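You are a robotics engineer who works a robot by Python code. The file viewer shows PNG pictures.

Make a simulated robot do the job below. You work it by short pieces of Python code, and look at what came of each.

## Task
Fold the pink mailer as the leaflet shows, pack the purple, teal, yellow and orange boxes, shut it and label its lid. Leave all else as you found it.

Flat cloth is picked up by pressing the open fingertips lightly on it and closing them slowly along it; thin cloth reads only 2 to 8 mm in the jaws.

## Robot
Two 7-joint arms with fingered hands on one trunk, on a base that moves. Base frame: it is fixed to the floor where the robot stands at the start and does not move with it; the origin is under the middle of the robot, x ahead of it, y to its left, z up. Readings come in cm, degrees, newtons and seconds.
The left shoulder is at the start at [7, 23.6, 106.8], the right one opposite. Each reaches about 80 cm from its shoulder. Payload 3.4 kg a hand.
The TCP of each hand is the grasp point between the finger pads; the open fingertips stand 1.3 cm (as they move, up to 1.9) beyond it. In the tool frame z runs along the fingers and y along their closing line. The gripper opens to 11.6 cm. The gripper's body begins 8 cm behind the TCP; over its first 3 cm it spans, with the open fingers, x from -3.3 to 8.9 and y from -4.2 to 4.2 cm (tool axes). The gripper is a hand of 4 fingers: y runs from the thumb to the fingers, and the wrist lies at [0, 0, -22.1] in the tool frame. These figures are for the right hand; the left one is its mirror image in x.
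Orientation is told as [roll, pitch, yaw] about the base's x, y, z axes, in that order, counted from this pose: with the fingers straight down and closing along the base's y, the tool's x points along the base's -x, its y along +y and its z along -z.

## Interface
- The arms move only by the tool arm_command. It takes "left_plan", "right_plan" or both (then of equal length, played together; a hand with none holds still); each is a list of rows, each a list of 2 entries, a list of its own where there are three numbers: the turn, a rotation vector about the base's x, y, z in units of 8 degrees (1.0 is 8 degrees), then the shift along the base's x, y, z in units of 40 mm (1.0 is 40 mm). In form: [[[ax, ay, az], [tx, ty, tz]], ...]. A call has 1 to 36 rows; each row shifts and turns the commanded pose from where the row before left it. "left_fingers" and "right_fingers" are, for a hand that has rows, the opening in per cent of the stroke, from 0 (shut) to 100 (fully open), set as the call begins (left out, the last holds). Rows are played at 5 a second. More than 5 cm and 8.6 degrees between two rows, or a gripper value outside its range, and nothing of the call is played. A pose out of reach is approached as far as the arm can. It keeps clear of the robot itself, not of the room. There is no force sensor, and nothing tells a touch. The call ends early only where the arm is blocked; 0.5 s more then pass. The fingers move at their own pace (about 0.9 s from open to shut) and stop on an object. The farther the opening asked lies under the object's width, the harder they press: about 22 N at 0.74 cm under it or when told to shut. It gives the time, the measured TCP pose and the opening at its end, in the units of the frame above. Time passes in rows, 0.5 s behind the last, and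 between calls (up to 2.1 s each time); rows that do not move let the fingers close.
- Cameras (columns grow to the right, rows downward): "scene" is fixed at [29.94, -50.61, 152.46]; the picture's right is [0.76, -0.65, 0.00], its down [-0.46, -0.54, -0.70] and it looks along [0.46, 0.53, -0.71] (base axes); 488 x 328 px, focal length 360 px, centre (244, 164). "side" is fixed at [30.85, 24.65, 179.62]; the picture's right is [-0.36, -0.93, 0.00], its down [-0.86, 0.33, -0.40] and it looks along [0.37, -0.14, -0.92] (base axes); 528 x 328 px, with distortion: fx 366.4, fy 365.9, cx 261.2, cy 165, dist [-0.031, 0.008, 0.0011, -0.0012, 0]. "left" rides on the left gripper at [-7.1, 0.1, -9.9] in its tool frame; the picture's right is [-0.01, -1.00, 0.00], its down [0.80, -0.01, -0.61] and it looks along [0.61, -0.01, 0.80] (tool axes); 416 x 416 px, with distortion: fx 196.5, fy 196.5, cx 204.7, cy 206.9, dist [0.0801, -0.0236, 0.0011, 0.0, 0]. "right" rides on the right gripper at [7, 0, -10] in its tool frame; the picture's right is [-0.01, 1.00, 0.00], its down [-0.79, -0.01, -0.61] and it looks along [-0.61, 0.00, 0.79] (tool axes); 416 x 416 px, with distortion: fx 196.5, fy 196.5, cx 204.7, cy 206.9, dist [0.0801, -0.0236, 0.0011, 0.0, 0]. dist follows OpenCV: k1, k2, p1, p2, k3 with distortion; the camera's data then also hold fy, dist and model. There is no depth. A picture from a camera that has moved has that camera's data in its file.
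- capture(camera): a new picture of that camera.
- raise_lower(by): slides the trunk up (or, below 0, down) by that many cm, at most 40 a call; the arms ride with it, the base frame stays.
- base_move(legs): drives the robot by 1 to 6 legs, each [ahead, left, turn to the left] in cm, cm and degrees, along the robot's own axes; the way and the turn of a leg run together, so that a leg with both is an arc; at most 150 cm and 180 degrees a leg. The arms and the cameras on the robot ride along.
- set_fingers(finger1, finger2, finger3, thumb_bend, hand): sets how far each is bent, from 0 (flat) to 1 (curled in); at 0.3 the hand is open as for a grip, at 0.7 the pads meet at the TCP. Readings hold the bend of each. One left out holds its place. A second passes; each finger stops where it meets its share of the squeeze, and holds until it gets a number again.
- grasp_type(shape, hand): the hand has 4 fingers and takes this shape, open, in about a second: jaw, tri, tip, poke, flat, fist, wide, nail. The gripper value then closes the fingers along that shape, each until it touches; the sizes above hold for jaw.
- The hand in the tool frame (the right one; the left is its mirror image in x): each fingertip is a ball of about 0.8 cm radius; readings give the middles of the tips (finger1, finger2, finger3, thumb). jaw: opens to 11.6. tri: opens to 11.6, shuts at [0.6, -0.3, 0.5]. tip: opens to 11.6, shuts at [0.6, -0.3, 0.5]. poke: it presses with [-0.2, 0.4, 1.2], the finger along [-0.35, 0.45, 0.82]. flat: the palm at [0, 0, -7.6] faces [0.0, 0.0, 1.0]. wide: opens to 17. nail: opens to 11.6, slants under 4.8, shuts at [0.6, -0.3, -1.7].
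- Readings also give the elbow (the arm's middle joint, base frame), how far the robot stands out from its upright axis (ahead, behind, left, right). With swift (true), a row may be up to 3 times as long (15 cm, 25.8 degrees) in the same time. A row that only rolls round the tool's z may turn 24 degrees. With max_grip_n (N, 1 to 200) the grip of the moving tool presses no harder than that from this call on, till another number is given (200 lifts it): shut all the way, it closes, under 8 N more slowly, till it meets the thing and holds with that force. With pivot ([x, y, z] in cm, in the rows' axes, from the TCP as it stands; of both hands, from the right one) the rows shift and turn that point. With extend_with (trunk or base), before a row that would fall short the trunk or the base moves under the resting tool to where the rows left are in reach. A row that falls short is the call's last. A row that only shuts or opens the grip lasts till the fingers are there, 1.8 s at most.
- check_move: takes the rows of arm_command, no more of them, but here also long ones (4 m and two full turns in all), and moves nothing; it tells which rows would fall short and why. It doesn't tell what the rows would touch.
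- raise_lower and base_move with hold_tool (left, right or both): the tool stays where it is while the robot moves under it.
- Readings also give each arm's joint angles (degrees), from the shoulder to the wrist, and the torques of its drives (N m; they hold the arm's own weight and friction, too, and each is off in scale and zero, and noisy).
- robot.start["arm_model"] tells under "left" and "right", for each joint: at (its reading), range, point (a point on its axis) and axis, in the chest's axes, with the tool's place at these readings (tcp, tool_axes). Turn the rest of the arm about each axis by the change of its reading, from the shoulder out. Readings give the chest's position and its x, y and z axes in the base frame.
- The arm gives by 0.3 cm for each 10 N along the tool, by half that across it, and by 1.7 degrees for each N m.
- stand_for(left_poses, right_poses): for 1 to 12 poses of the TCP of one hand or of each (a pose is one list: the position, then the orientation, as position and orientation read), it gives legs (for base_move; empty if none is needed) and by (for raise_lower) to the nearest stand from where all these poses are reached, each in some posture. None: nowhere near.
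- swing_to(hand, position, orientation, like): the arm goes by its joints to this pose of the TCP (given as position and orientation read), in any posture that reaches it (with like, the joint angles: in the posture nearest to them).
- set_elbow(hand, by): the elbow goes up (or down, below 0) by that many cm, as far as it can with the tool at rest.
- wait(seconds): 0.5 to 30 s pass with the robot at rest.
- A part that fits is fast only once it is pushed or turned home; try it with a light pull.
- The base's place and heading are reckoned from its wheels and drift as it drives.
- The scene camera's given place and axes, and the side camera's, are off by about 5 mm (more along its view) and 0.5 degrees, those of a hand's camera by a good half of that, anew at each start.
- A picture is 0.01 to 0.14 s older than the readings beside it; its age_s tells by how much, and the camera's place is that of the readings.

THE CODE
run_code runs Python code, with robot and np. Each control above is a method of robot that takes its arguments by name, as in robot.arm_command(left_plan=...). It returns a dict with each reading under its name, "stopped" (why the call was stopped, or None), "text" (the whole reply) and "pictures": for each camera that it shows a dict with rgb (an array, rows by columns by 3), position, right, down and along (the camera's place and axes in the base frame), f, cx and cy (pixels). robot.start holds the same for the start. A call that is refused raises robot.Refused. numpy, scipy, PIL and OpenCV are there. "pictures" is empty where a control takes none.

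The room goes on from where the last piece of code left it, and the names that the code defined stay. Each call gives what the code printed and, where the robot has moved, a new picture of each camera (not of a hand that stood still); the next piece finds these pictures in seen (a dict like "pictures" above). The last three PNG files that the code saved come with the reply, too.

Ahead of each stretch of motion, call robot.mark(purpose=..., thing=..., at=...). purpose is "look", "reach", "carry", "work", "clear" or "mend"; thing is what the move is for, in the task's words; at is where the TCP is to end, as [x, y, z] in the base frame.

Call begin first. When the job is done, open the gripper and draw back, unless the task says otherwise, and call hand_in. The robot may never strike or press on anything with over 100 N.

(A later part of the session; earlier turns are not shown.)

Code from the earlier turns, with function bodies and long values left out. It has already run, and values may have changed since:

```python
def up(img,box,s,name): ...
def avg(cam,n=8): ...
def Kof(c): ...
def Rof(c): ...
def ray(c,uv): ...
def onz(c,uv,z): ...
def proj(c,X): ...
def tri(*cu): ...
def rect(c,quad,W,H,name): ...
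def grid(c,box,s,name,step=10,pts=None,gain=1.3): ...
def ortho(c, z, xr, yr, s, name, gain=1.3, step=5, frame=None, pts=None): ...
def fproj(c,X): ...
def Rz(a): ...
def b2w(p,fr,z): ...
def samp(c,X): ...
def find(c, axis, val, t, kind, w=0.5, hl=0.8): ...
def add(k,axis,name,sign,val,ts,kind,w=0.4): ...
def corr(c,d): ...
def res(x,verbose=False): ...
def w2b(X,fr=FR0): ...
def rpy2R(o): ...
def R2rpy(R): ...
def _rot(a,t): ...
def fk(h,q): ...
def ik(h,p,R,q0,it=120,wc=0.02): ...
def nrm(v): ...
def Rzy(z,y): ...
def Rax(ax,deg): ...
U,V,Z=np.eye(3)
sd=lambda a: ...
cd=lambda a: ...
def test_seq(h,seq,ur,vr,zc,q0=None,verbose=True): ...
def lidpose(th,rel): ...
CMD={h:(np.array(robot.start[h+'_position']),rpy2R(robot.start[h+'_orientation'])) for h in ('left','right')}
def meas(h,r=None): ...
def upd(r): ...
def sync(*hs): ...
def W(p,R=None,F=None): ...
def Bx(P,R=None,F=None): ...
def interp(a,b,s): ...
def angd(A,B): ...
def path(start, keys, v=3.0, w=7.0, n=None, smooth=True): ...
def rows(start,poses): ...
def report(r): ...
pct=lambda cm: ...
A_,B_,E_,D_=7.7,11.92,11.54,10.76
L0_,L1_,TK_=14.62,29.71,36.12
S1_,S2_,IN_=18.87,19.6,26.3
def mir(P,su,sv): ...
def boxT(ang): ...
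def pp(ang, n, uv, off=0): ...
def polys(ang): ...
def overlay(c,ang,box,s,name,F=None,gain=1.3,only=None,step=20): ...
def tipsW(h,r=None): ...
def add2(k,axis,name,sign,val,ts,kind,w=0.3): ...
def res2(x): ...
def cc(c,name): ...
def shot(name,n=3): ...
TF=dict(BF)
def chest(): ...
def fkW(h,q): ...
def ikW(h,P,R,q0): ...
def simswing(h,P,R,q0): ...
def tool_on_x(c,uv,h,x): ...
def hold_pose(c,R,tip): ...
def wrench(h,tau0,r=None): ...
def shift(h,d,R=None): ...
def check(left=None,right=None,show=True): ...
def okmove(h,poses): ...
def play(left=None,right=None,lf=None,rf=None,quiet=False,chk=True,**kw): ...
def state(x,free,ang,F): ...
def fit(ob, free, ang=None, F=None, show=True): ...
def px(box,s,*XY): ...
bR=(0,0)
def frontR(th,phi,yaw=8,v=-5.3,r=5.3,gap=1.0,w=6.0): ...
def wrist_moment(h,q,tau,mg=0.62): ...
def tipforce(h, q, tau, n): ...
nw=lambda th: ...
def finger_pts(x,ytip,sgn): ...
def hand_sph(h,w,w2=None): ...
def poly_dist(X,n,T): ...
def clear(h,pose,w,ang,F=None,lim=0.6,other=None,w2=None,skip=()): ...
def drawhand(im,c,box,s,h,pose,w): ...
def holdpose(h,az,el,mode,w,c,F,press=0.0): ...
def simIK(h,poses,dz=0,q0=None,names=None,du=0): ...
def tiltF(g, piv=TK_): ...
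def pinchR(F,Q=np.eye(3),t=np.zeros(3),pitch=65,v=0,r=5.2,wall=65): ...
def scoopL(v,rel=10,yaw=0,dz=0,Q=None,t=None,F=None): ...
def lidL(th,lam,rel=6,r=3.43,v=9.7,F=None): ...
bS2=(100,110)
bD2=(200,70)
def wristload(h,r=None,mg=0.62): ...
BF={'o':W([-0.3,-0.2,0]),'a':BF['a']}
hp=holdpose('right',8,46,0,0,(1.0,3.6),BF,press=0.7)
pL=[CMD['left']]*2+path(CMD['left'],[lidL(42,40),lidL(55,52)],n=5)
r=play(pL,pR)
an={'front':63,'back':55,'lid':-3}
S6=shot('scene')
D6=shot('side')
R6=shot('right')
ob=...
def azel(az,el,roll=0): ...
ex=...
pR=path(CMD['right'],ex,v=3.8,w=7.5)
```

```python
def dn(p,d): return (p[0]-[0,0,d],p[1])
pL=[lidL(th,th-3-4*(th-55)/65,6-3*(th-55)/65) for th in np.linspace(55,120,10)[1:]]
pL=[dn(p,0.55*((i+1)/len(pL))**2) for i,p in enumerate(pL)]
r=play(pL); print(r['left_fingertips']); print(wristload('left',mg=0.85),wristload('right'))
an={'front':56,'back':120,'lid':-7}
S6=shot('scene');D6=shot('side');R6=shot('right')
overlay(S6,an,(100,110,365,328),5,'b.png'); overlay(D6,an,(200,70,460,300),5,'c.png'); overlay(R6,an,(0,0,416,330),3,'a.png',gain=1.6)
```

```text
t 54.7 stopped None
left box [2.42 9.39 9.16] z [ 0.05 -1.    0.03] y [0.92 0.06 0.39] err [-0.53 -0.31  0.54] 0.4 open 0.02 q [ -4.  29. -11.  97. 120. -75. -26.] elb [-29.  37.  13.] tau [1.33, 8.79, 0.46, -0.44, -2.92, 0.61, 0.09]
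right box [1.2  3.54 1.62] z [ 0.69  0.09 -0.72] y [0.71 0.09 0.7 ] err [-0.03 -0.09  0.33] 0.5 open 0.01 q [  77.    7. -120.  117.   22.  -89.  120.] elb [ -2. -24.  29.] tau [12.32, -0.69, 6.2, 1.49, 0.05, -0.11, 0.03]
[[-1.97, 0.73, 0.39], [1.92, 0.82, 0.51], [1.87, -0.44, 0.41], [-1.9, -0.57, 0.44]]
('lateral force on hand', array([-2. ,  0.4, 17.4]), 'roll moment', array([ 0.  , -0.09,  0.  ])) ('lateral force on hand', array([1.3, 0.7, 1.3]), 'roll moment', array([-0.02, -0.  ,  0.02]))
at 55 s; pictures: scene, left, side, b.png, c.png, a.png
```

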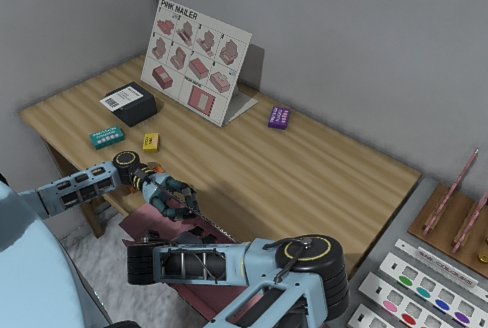

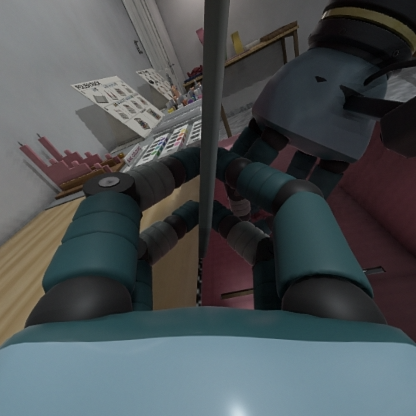

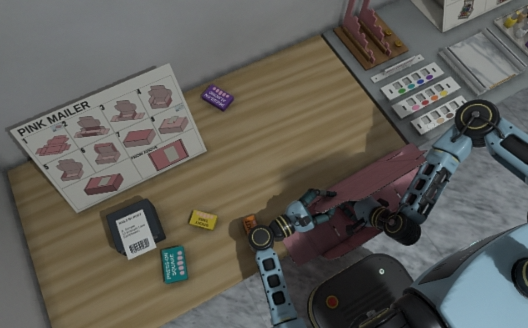

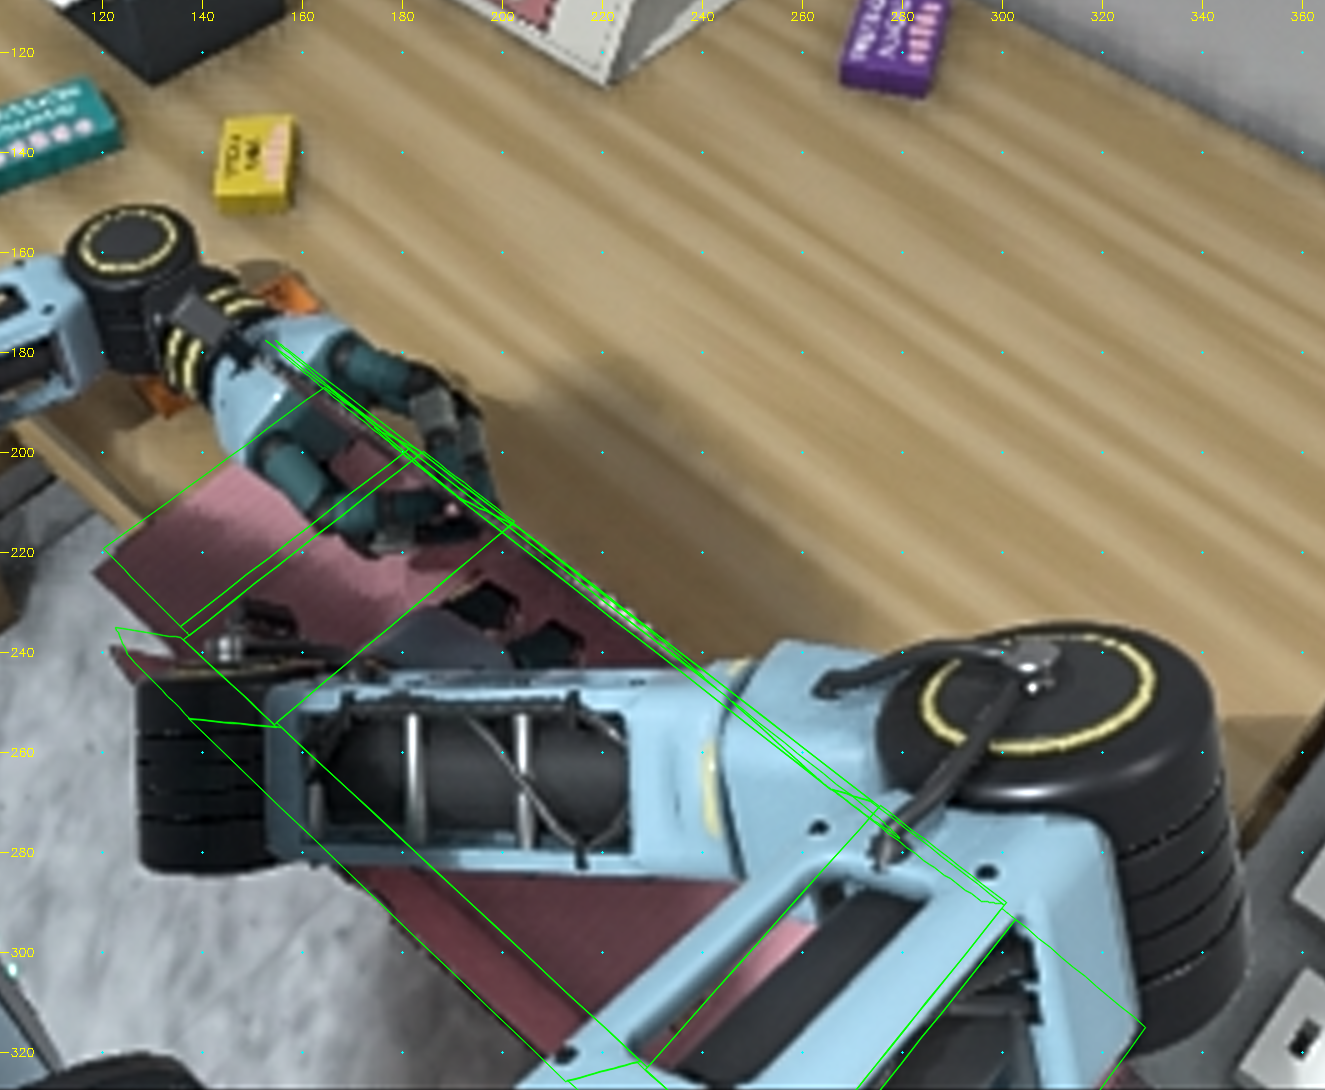

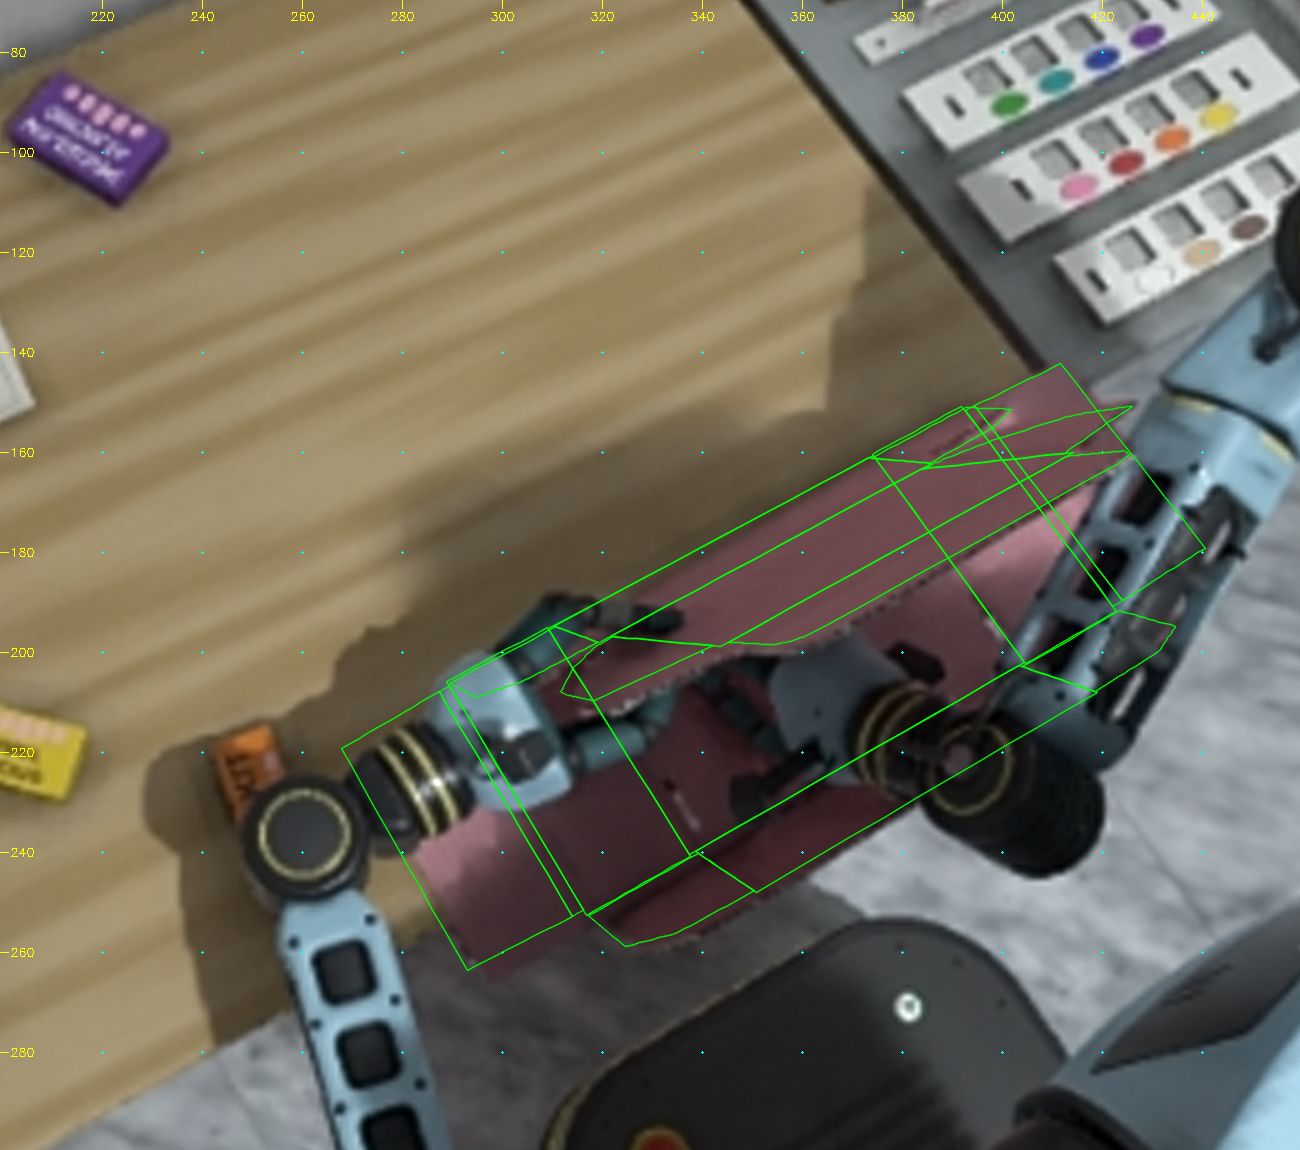

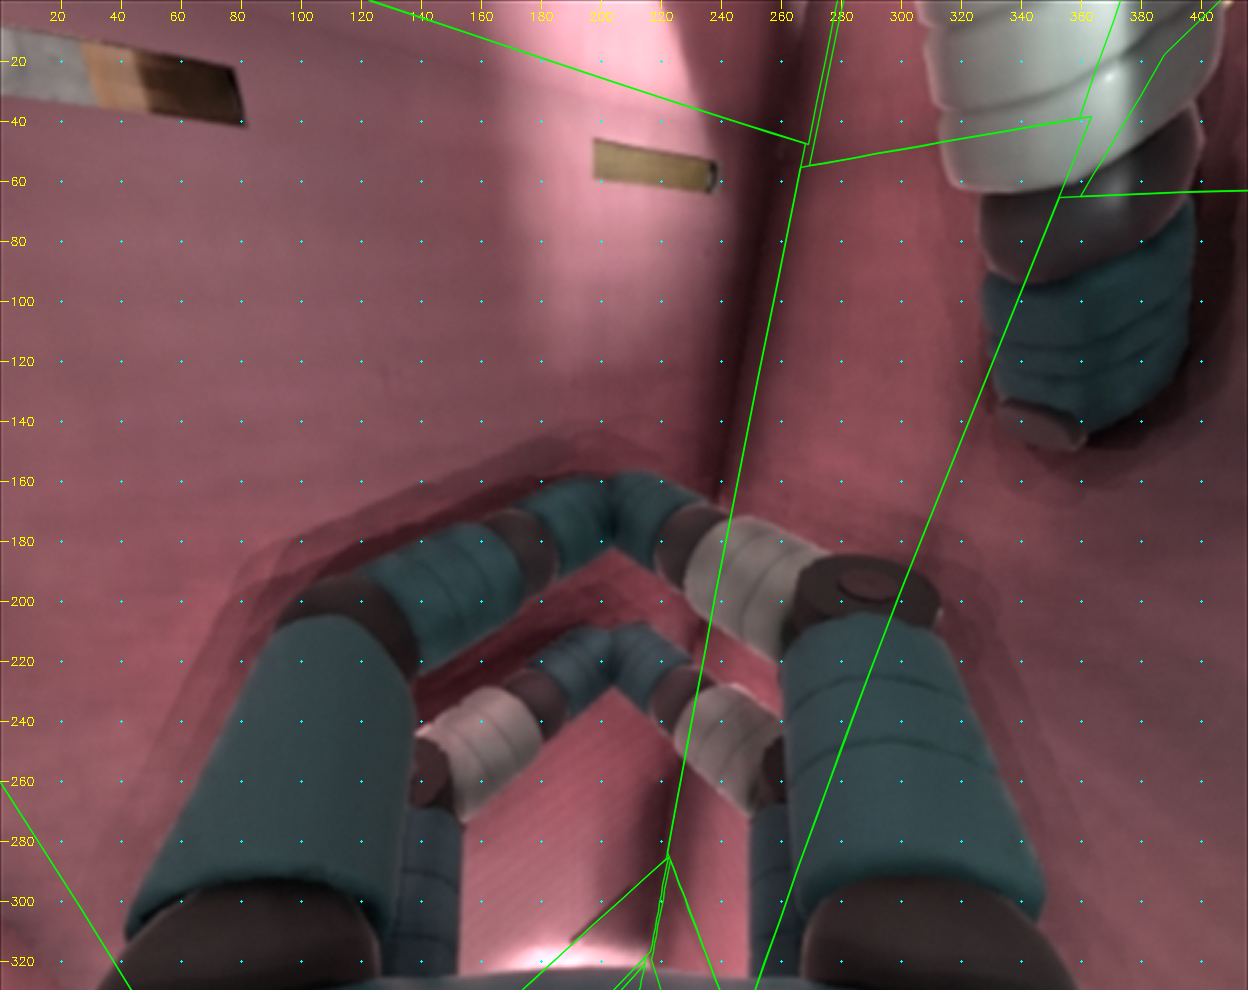

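```python
BF={'o':W([-0.4,-0.1,0]),'a':BF['a']+0.7}
pR=path(CMD['right'],ex,v=3.8,w=7.5)
pL=[CMD['left']]*10+path(CMD['left'],[dn(lidL(134,128,-4),0.25),dn(lidL(151,145,-12),0.0)],w=6)
r=play(pL,pR); print(r['left_fingertips']); print(wristload('left',mg=0.85))
an={'front':56,'back':150,'lid':-5}
S6=shot('scene');D6=shot('side');R6=shot('right')
overlay(S6,an,(100,110,365,328),5,'b.png'); overlay(D6,an,(200,70,460,300),5,'c.png'); overlay(R6,an,(0,0,416,330),3,'a.png',gain=1.6)
```

```text
t 60.5 stopped None
left box [-1.29  9.49  5.82] z [-0.11 -0.98 -0.17] y [ 0.55 -0.2   0.81] err [-0.15 -0.21  0.46] 0.9 open 0.02 q [ -6.  31. -11. 101. 110. -81. -56.] elb [-28.  38.  13.] tau [0.83, 6.91, -0.36, 1.79, -1.88, -1.32, 0.38]
right box [ -1.62 -23.8    7.36] z [ 0.18  0.77 -0.61] y [0.14 0.6  0.79] err [ 0.27  0.08 -0.14] 0.5 open 0.01 q [ 47.  97. -81. 121. 142. -40. -96.] elb [-30. -51.  37.] tau [5.28, 8.36, 7.03, 1.27, 0.34, 0.02, 0.04]
[[-1.95, 0.49, 0.27], [1.92, 0.86, 0.42], [1.93, -0.25, 0.38], [-1.87, -0.76, 0.43]]
('lateral force on hand', array([ 5.6, -2.7, 12.2]), 'roll moment', array([-0.04, -0.37, -0.06]))
at 61 s; pictures: scene, right, left, side, b.png, c.png, a.png
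```

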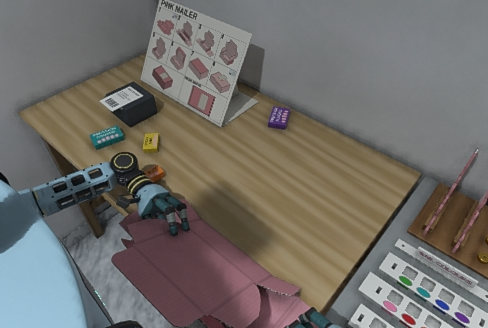

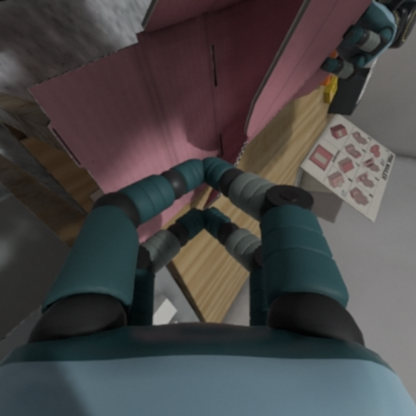

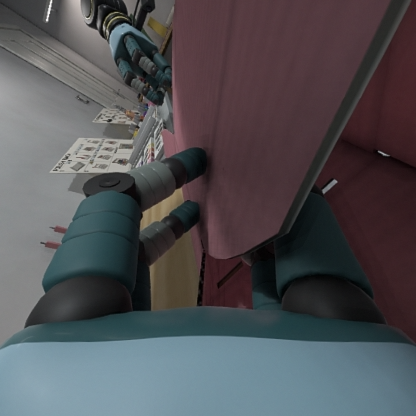

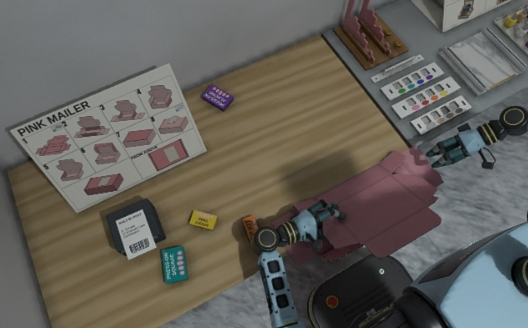

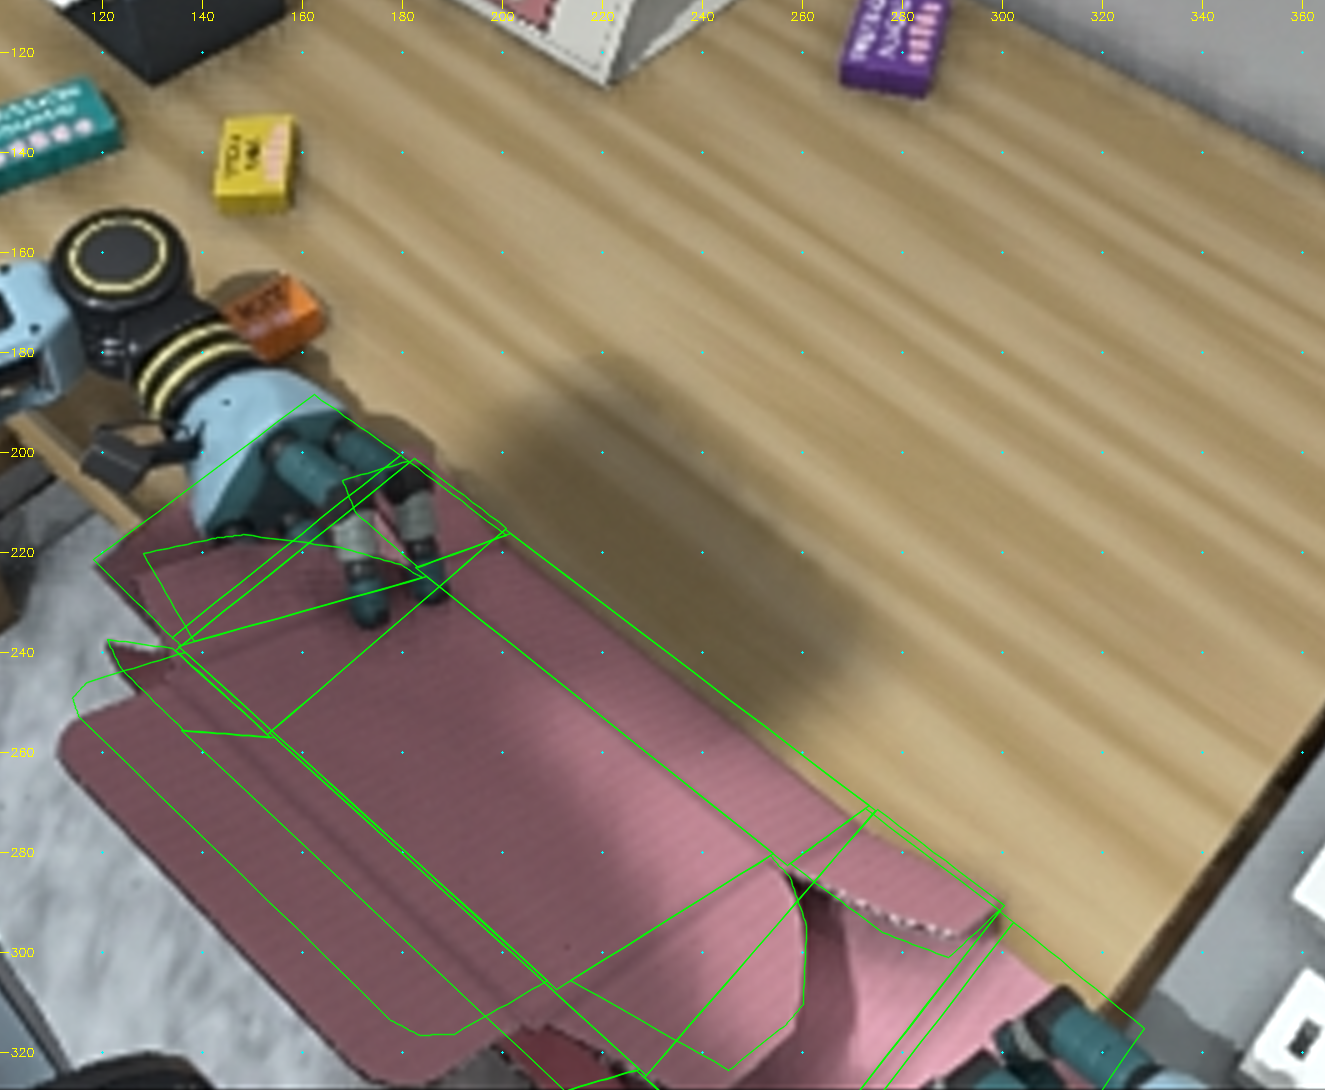

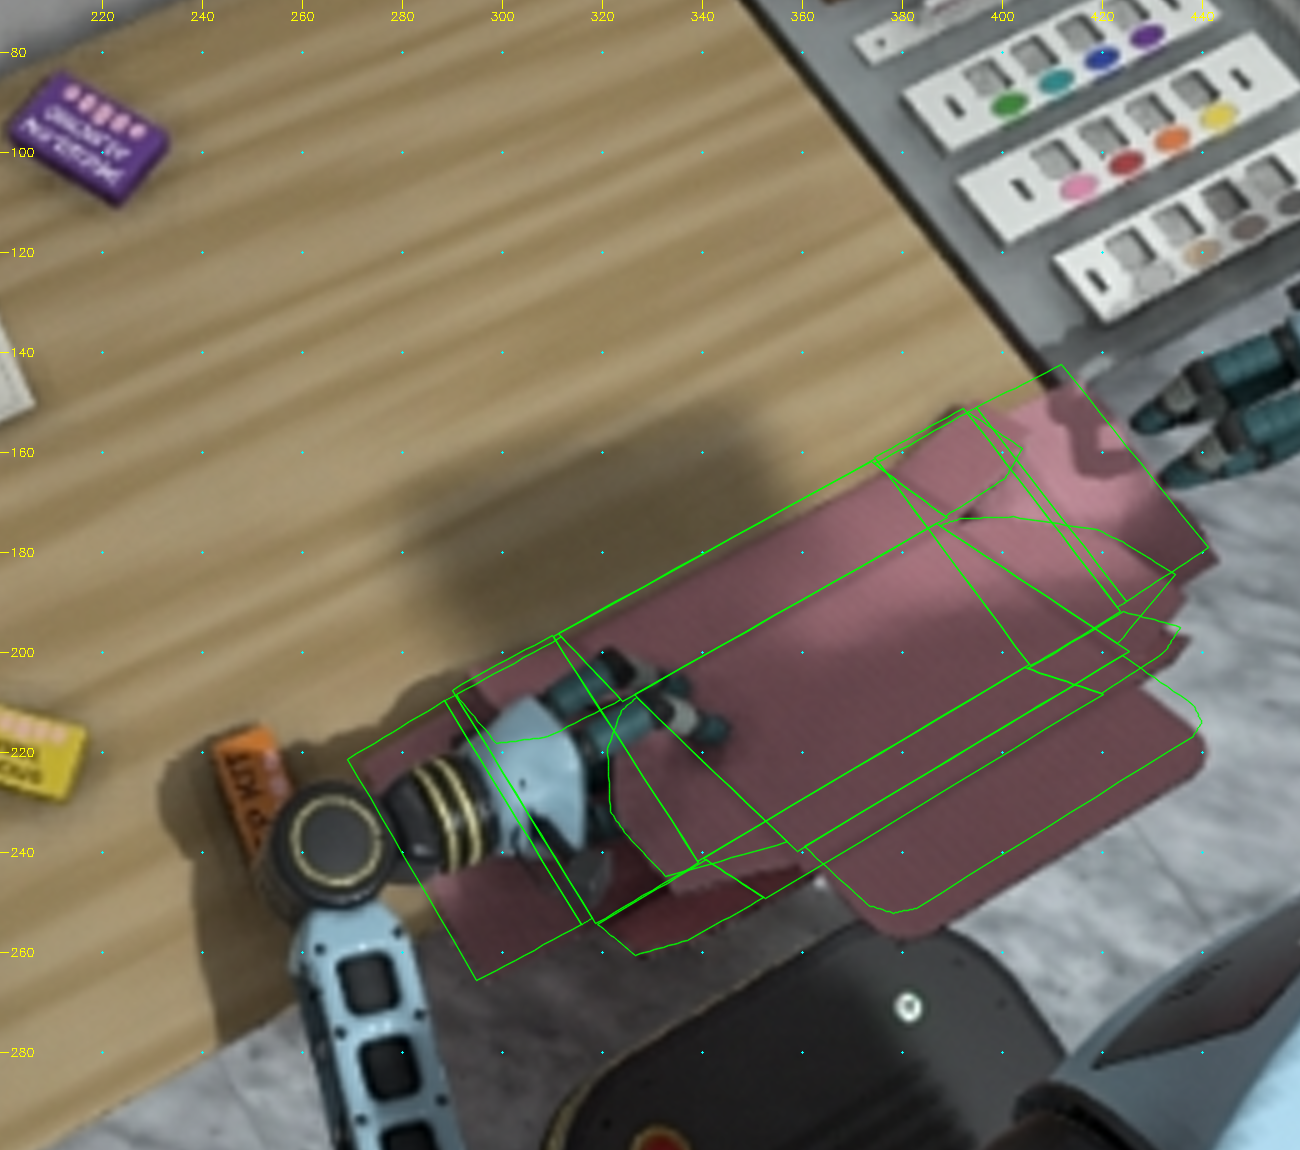

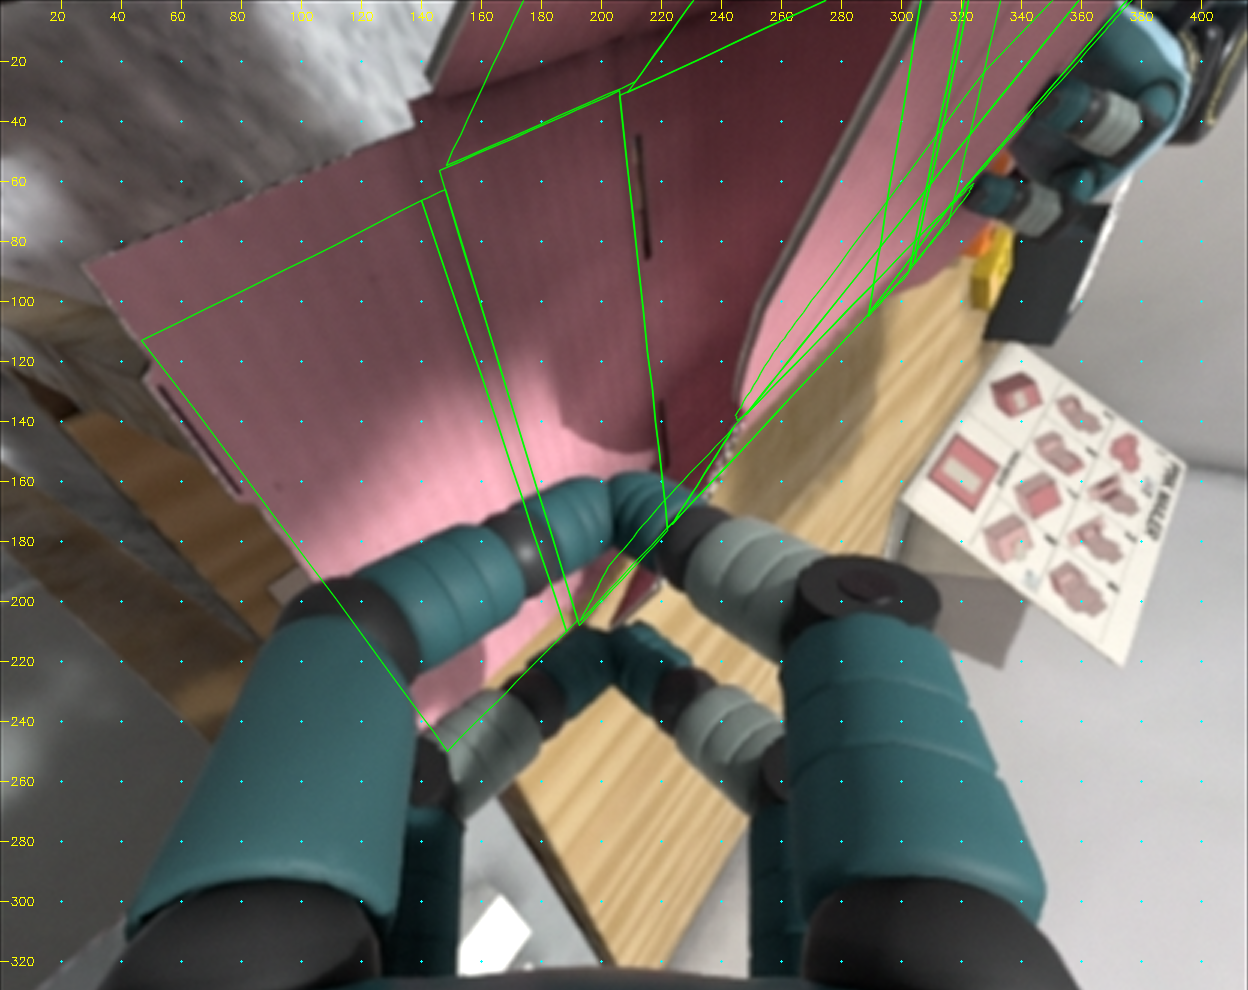

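```python
ob=[(R6,'innerR',(-7.2,-IN_),px(bR,3,(82,266))),(R6,'sideR',(-7.8,-S1_),px(bR,3,(408,103))),
(D6,'innerR',(-7.2,-IN_),px(bD2,5,(1219,560))),(D6,'base',((A_,-10),(A_,10)),px(bD2,5,(600,625),(850,482))),(S6,'base',((A_,-10),(A_,10)),px(bS2,5,(560,585),(840,805))),
(S6,'back',(L0_,-D_-.3),px(bS2,5,(787,870))),(S6,'earBR',(12.8,-18.86),px(bS2,5,(965,937))),
(S6,'tuck',((TK_,-8),(TK_,8)),px(bS2,5,(100,820),(300,1020))),(D6,'tuck',((TK_,-8),(TK_,8)),px(bD2,5,(960,920),(1170,793))),(D6,'lid',(L1_,D_),px(bD2,5,(806,864))),(D6,'lid',(L1_,-D_),px(bD2,5,(1140,685))),(S6,'innerL',(-7.2,IN_),px(bS2,5,(95,560)))]
a_,F_=fit(ob,['du','dv','yaw','back','lid'],ang=an)
overlay(S6,a_,(100,110,365,328),5,'b.png',F=F_); overlay(R6,a_,(0,0,416,330),3,'a.png',gain=1.6,F=F_)
```

```text
{'du': (-0.73, 0.11), 'dv': (-0.22, 0.07), 'yaw': (-0.98, 0.25), 'back': (135.81, 3.58), 'lid': (19.6, 5.18)} res [-1.  -0.1  2.9  1.8  0.6  0.6 -0.6  1.2 -0.   0.3 -0.1 -5.  -2.5  4.  -0.7  0.5 -0.   0.2 -0.7  1.3 -0.6 -1.7 -0.9  0.8]
at 61 s; pictures: b.png, a.png
```

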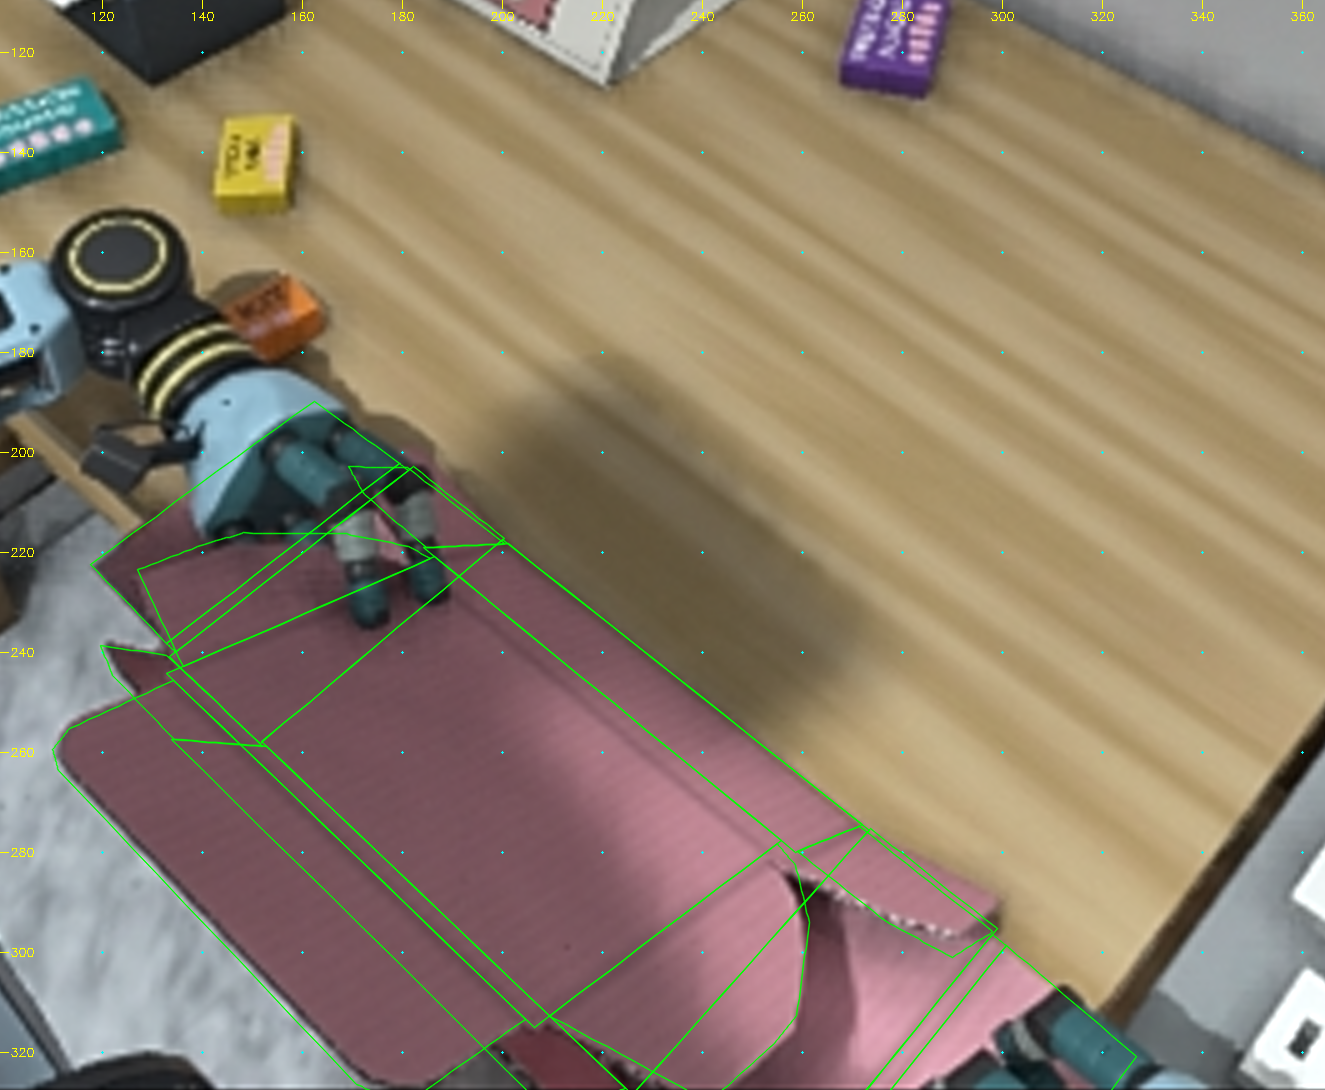

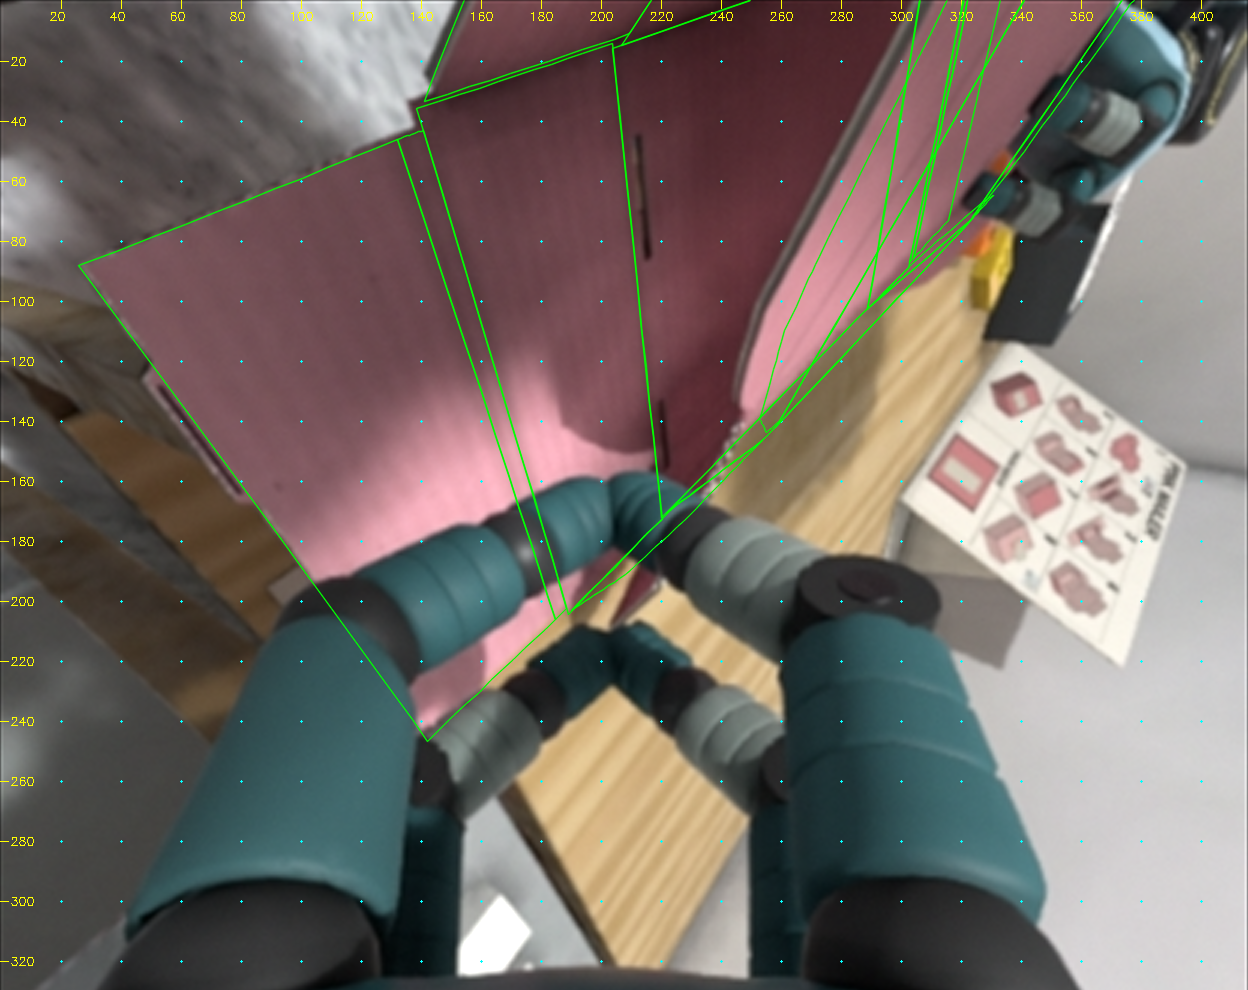

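```python
for i in range(3):
    r=robot.wait(seconds=1.5); upd(r); print(r['clock'],r['left_joint torques'],r['left_fingertips'],Bx(r['left_position']))
```

```text
62.9 [2.4, 6.13, 0.76, 2.87, -0.97, -0.5, 0.25] [[-1.95, 0.49, 0.27], [1.92, 0.86, 0.42], [1.87, -0.4, 0.4], [-1.87, -0.76, 0.43]] [-1.53  9.43  5.52]
64.4 [2.71, 5.99, 1.11, 2.58, -0.84, -0.43, 0.29] [[-1.95, 0.49, 0.27], [1.92, 0.86, 0.42], [1.87, -0.4, 0.4], [-1.87, -0.76, 0.43]] [-1.55  9.42  5.5 ]
65.9 [2.77, 5.81, 0.69, 2.63, -0.75, -0.51, 0.31] [[-1.95, 0.49, 0.27], [1.92, 0.86, 0.42], [1.87, -0.4, 0.4], [-1.94, -0.7, 0.45]] [-1.54  9.42  5.49]
at 66 s; pictures: scene, side
```

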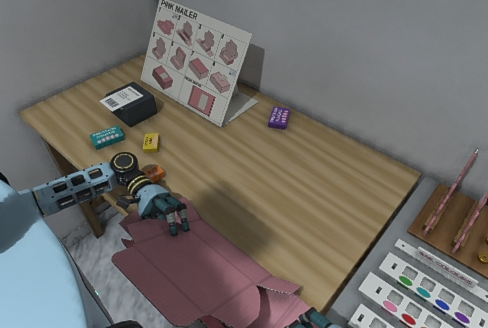

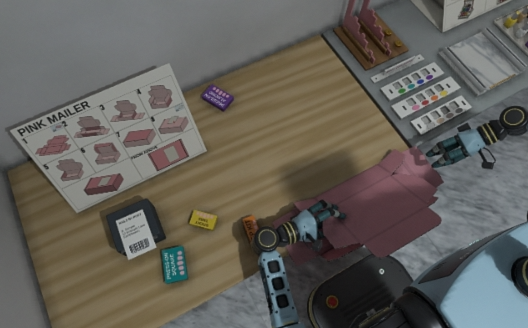

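```python
S6=shot('scene');D6=shot('side');R6=shot('right'); print(wristload('left',mg=0.85))
a2=dict(a_); a2['back']=146; a2['lid']=7
overlay(S6,a2,(100,190,365,328),5,'b.png',F=F_); overlay(R6,a2,(100,0,416,260),4,'a.png',gain=1.6,F=F_); grid(R6,(280,90,416,240),8,'c.png',gain=1.3)
```

```text
('lateral force on hand', array([ 2.1, -1.5,  7.2]), 'roll moment', array([-0.04, -0.3 , -0.05]))
at 66 s; pictures: b.png, a.png, c.png
```

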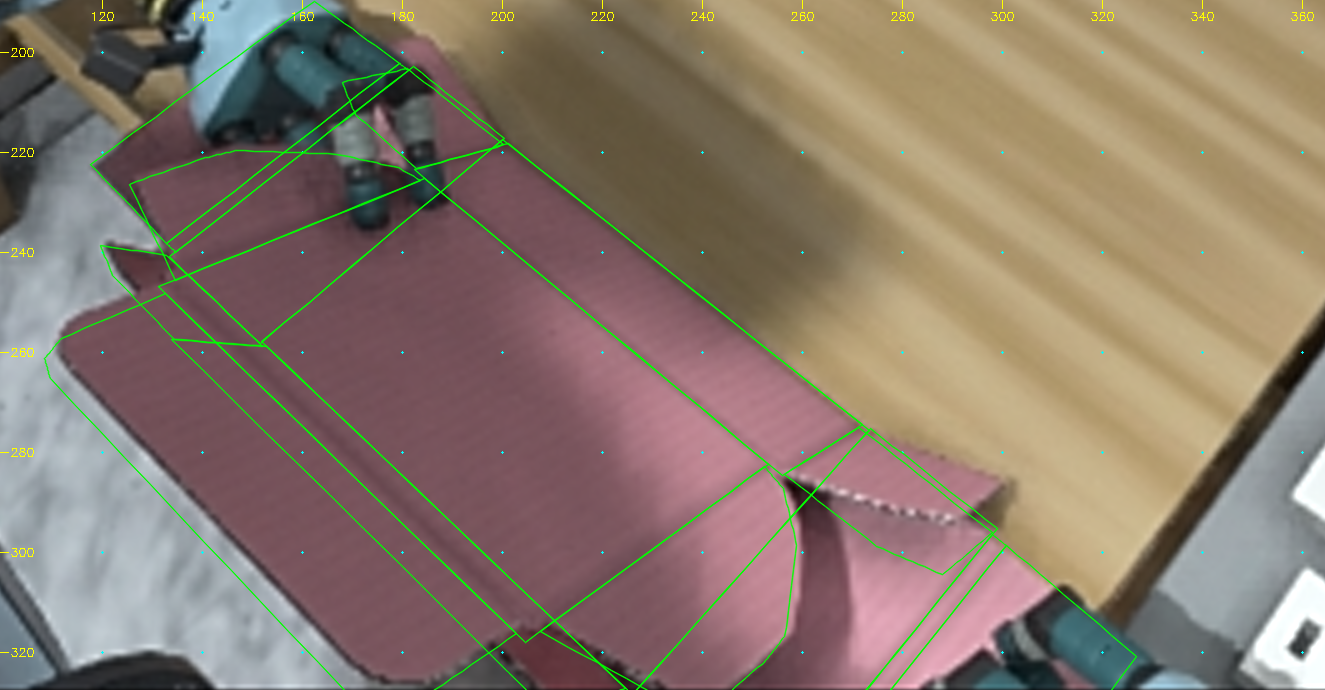

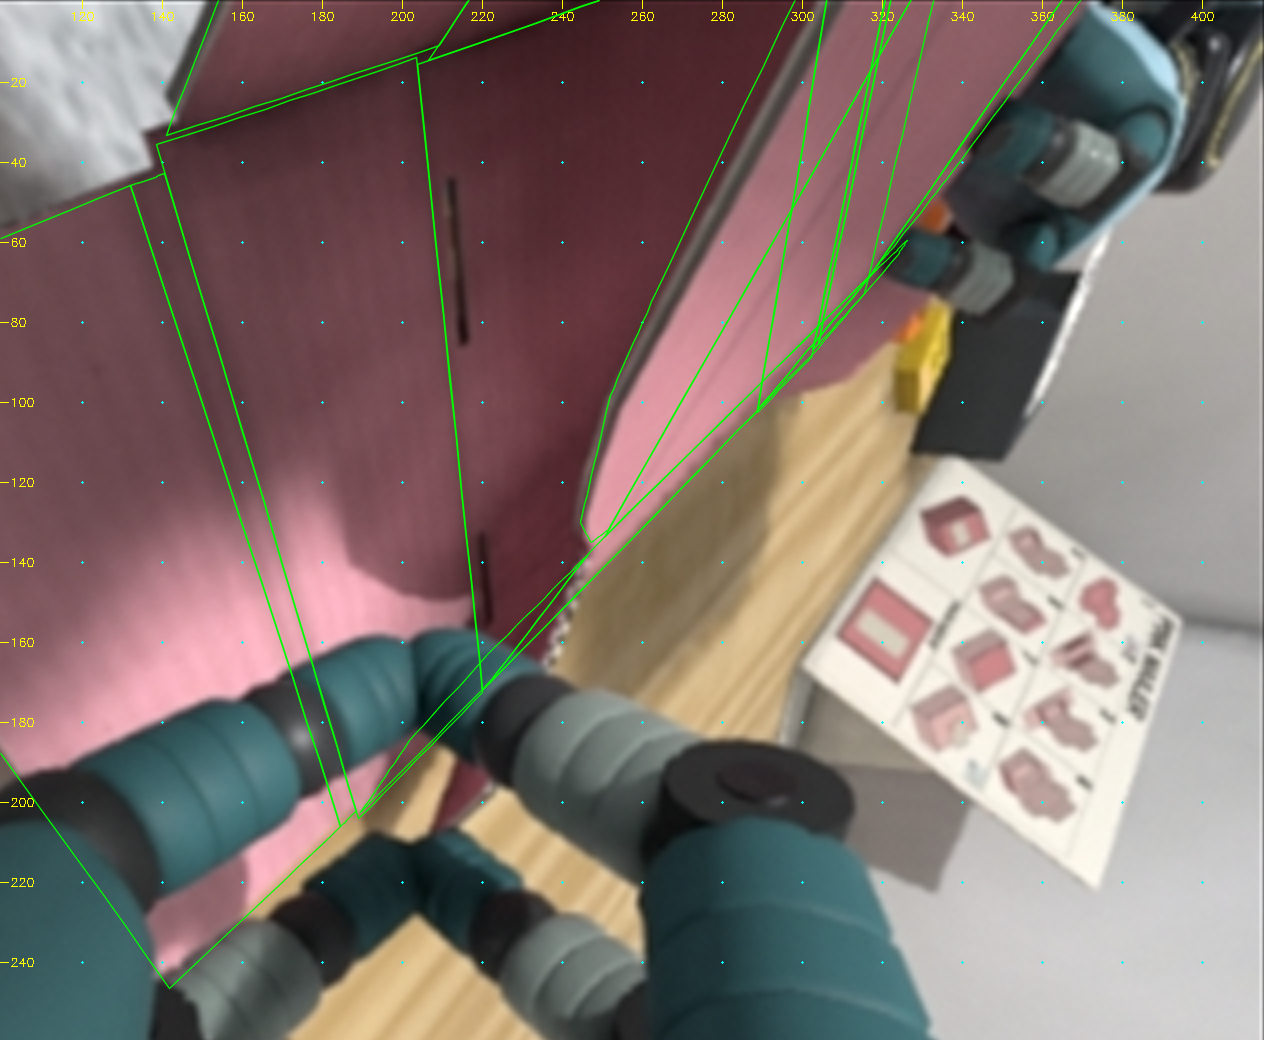

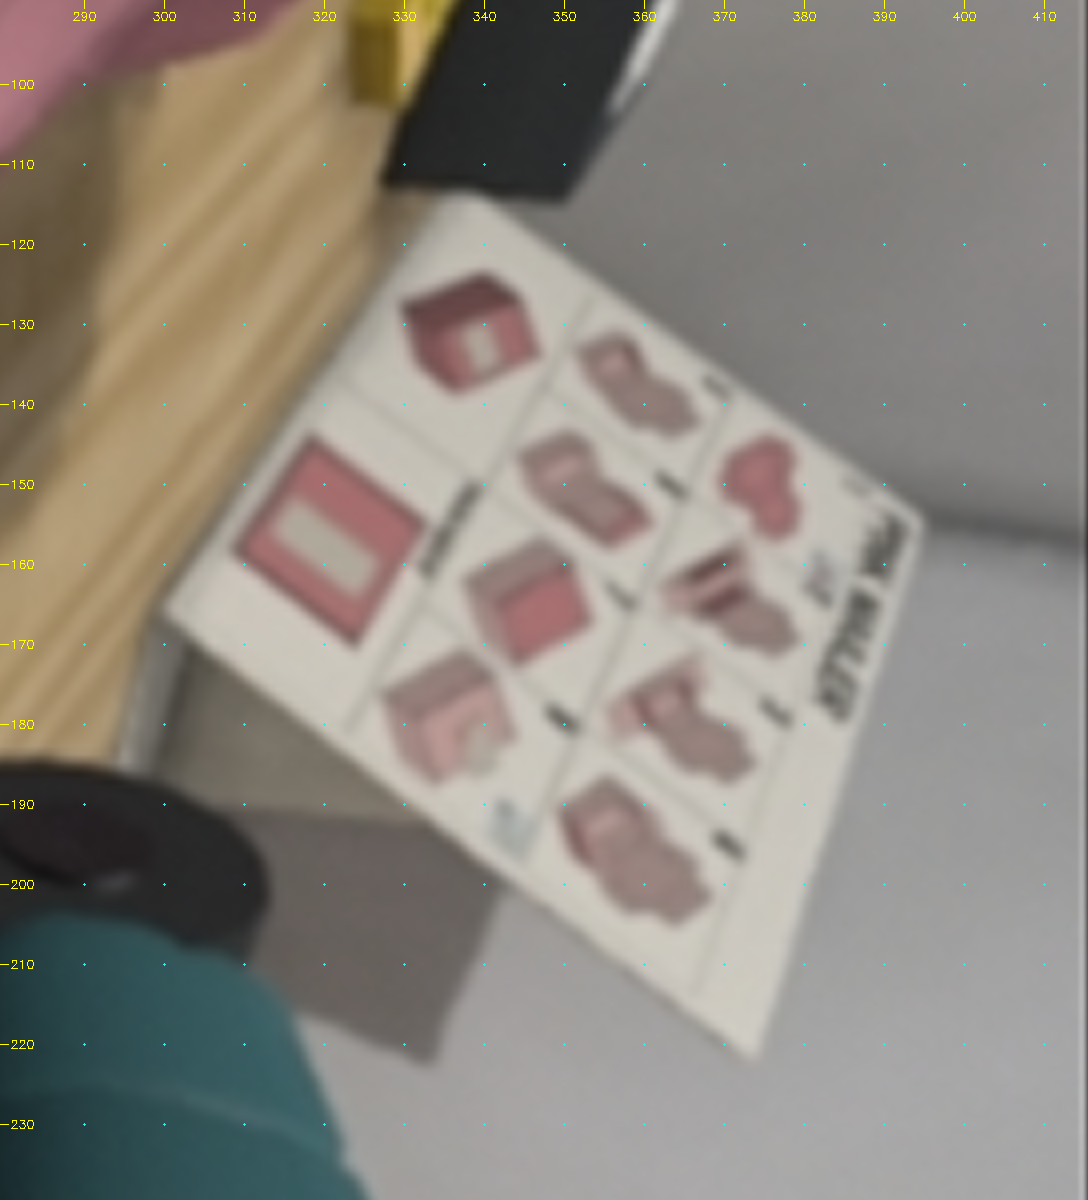

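```python
F1={'o':W([-6.9,-0.2,0],F=TF),'a':TF['a']}
def Fmix(Fa,Fb,s): return {'o':Fa['o']+(Fb['o']-Fa['o'])*s,'a':Fa['a']+(Fb['a']-Fa['a'])*s}
pL=[lidL(151-67*s,145-61*s,-12+16*min(1,s*1.5),F=Fmix(BF,F1,max(0,(s-.3)/.7))) for s in np.linspace(0,1,11)[1:]]
pL=[dn(p,-0.1) for p in pL]
robot.mark(purpose='work',thing='back wall of the pink mailer (ease it back upright)',at=pL[-1][0].round(1).tolist())
r=play(pL); BF=F1; print(r['left_fingertips']); print(wristload('left',mg=0.85))
an={'front':56,'back':84,'lid':0}
S6=shot('scene');D6=shot('side');R6=shot('right')
overlay(S6,an,(100,110,365,328),5,'b.png'); overlay(D6,an,(200,70,460,300),5,'c.png'); overlay(R6,an,(0,0,416,330),3,'a.png',gain=1.6)
```

```text
t 68.4 stopped None
left box [ 9.58  9.52 10.4 ] z [ 0.05 -1.   -0.01] y [ 0.99  0.05 -0.11] err [-0.17 -0.16  0.01] 0.6 open 0.04 q [ 11.  30. -18.  86. 122. -73.   5.] elb [-21.  37.  14.] tau [7.69, 3.77, 3.23, 5.19, 1.11, -0.07, 0.03]
right box [ -1.62 -23.76   7.38] z [ 0.18  0.77 -0.61] y [0.14 0.6  0.79] err [ 0.27  0.12 -0.12] 0.5 open 0.01 q [ 47.  97. -81. 121. 142. -40. -96.] elb [-30. -50.  38.] tau [5.86, 8.61, 6.95, 1.03, 0.41, -0.03, 0.0]
[[-1.89, 0.57, 0.45], [1.92, 0.68, 0.33], [1.91, -0.47, 0.46], [-1.94, -0.7, 0.45]]
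('lateral force on hand', array([ 0.2,  0. , -1.3]), 'roll moment', array([ 0.  , -0.03, -0.  ]))
at 68 s; pictures: scene, left, side, b.png, c.png, a.png
```

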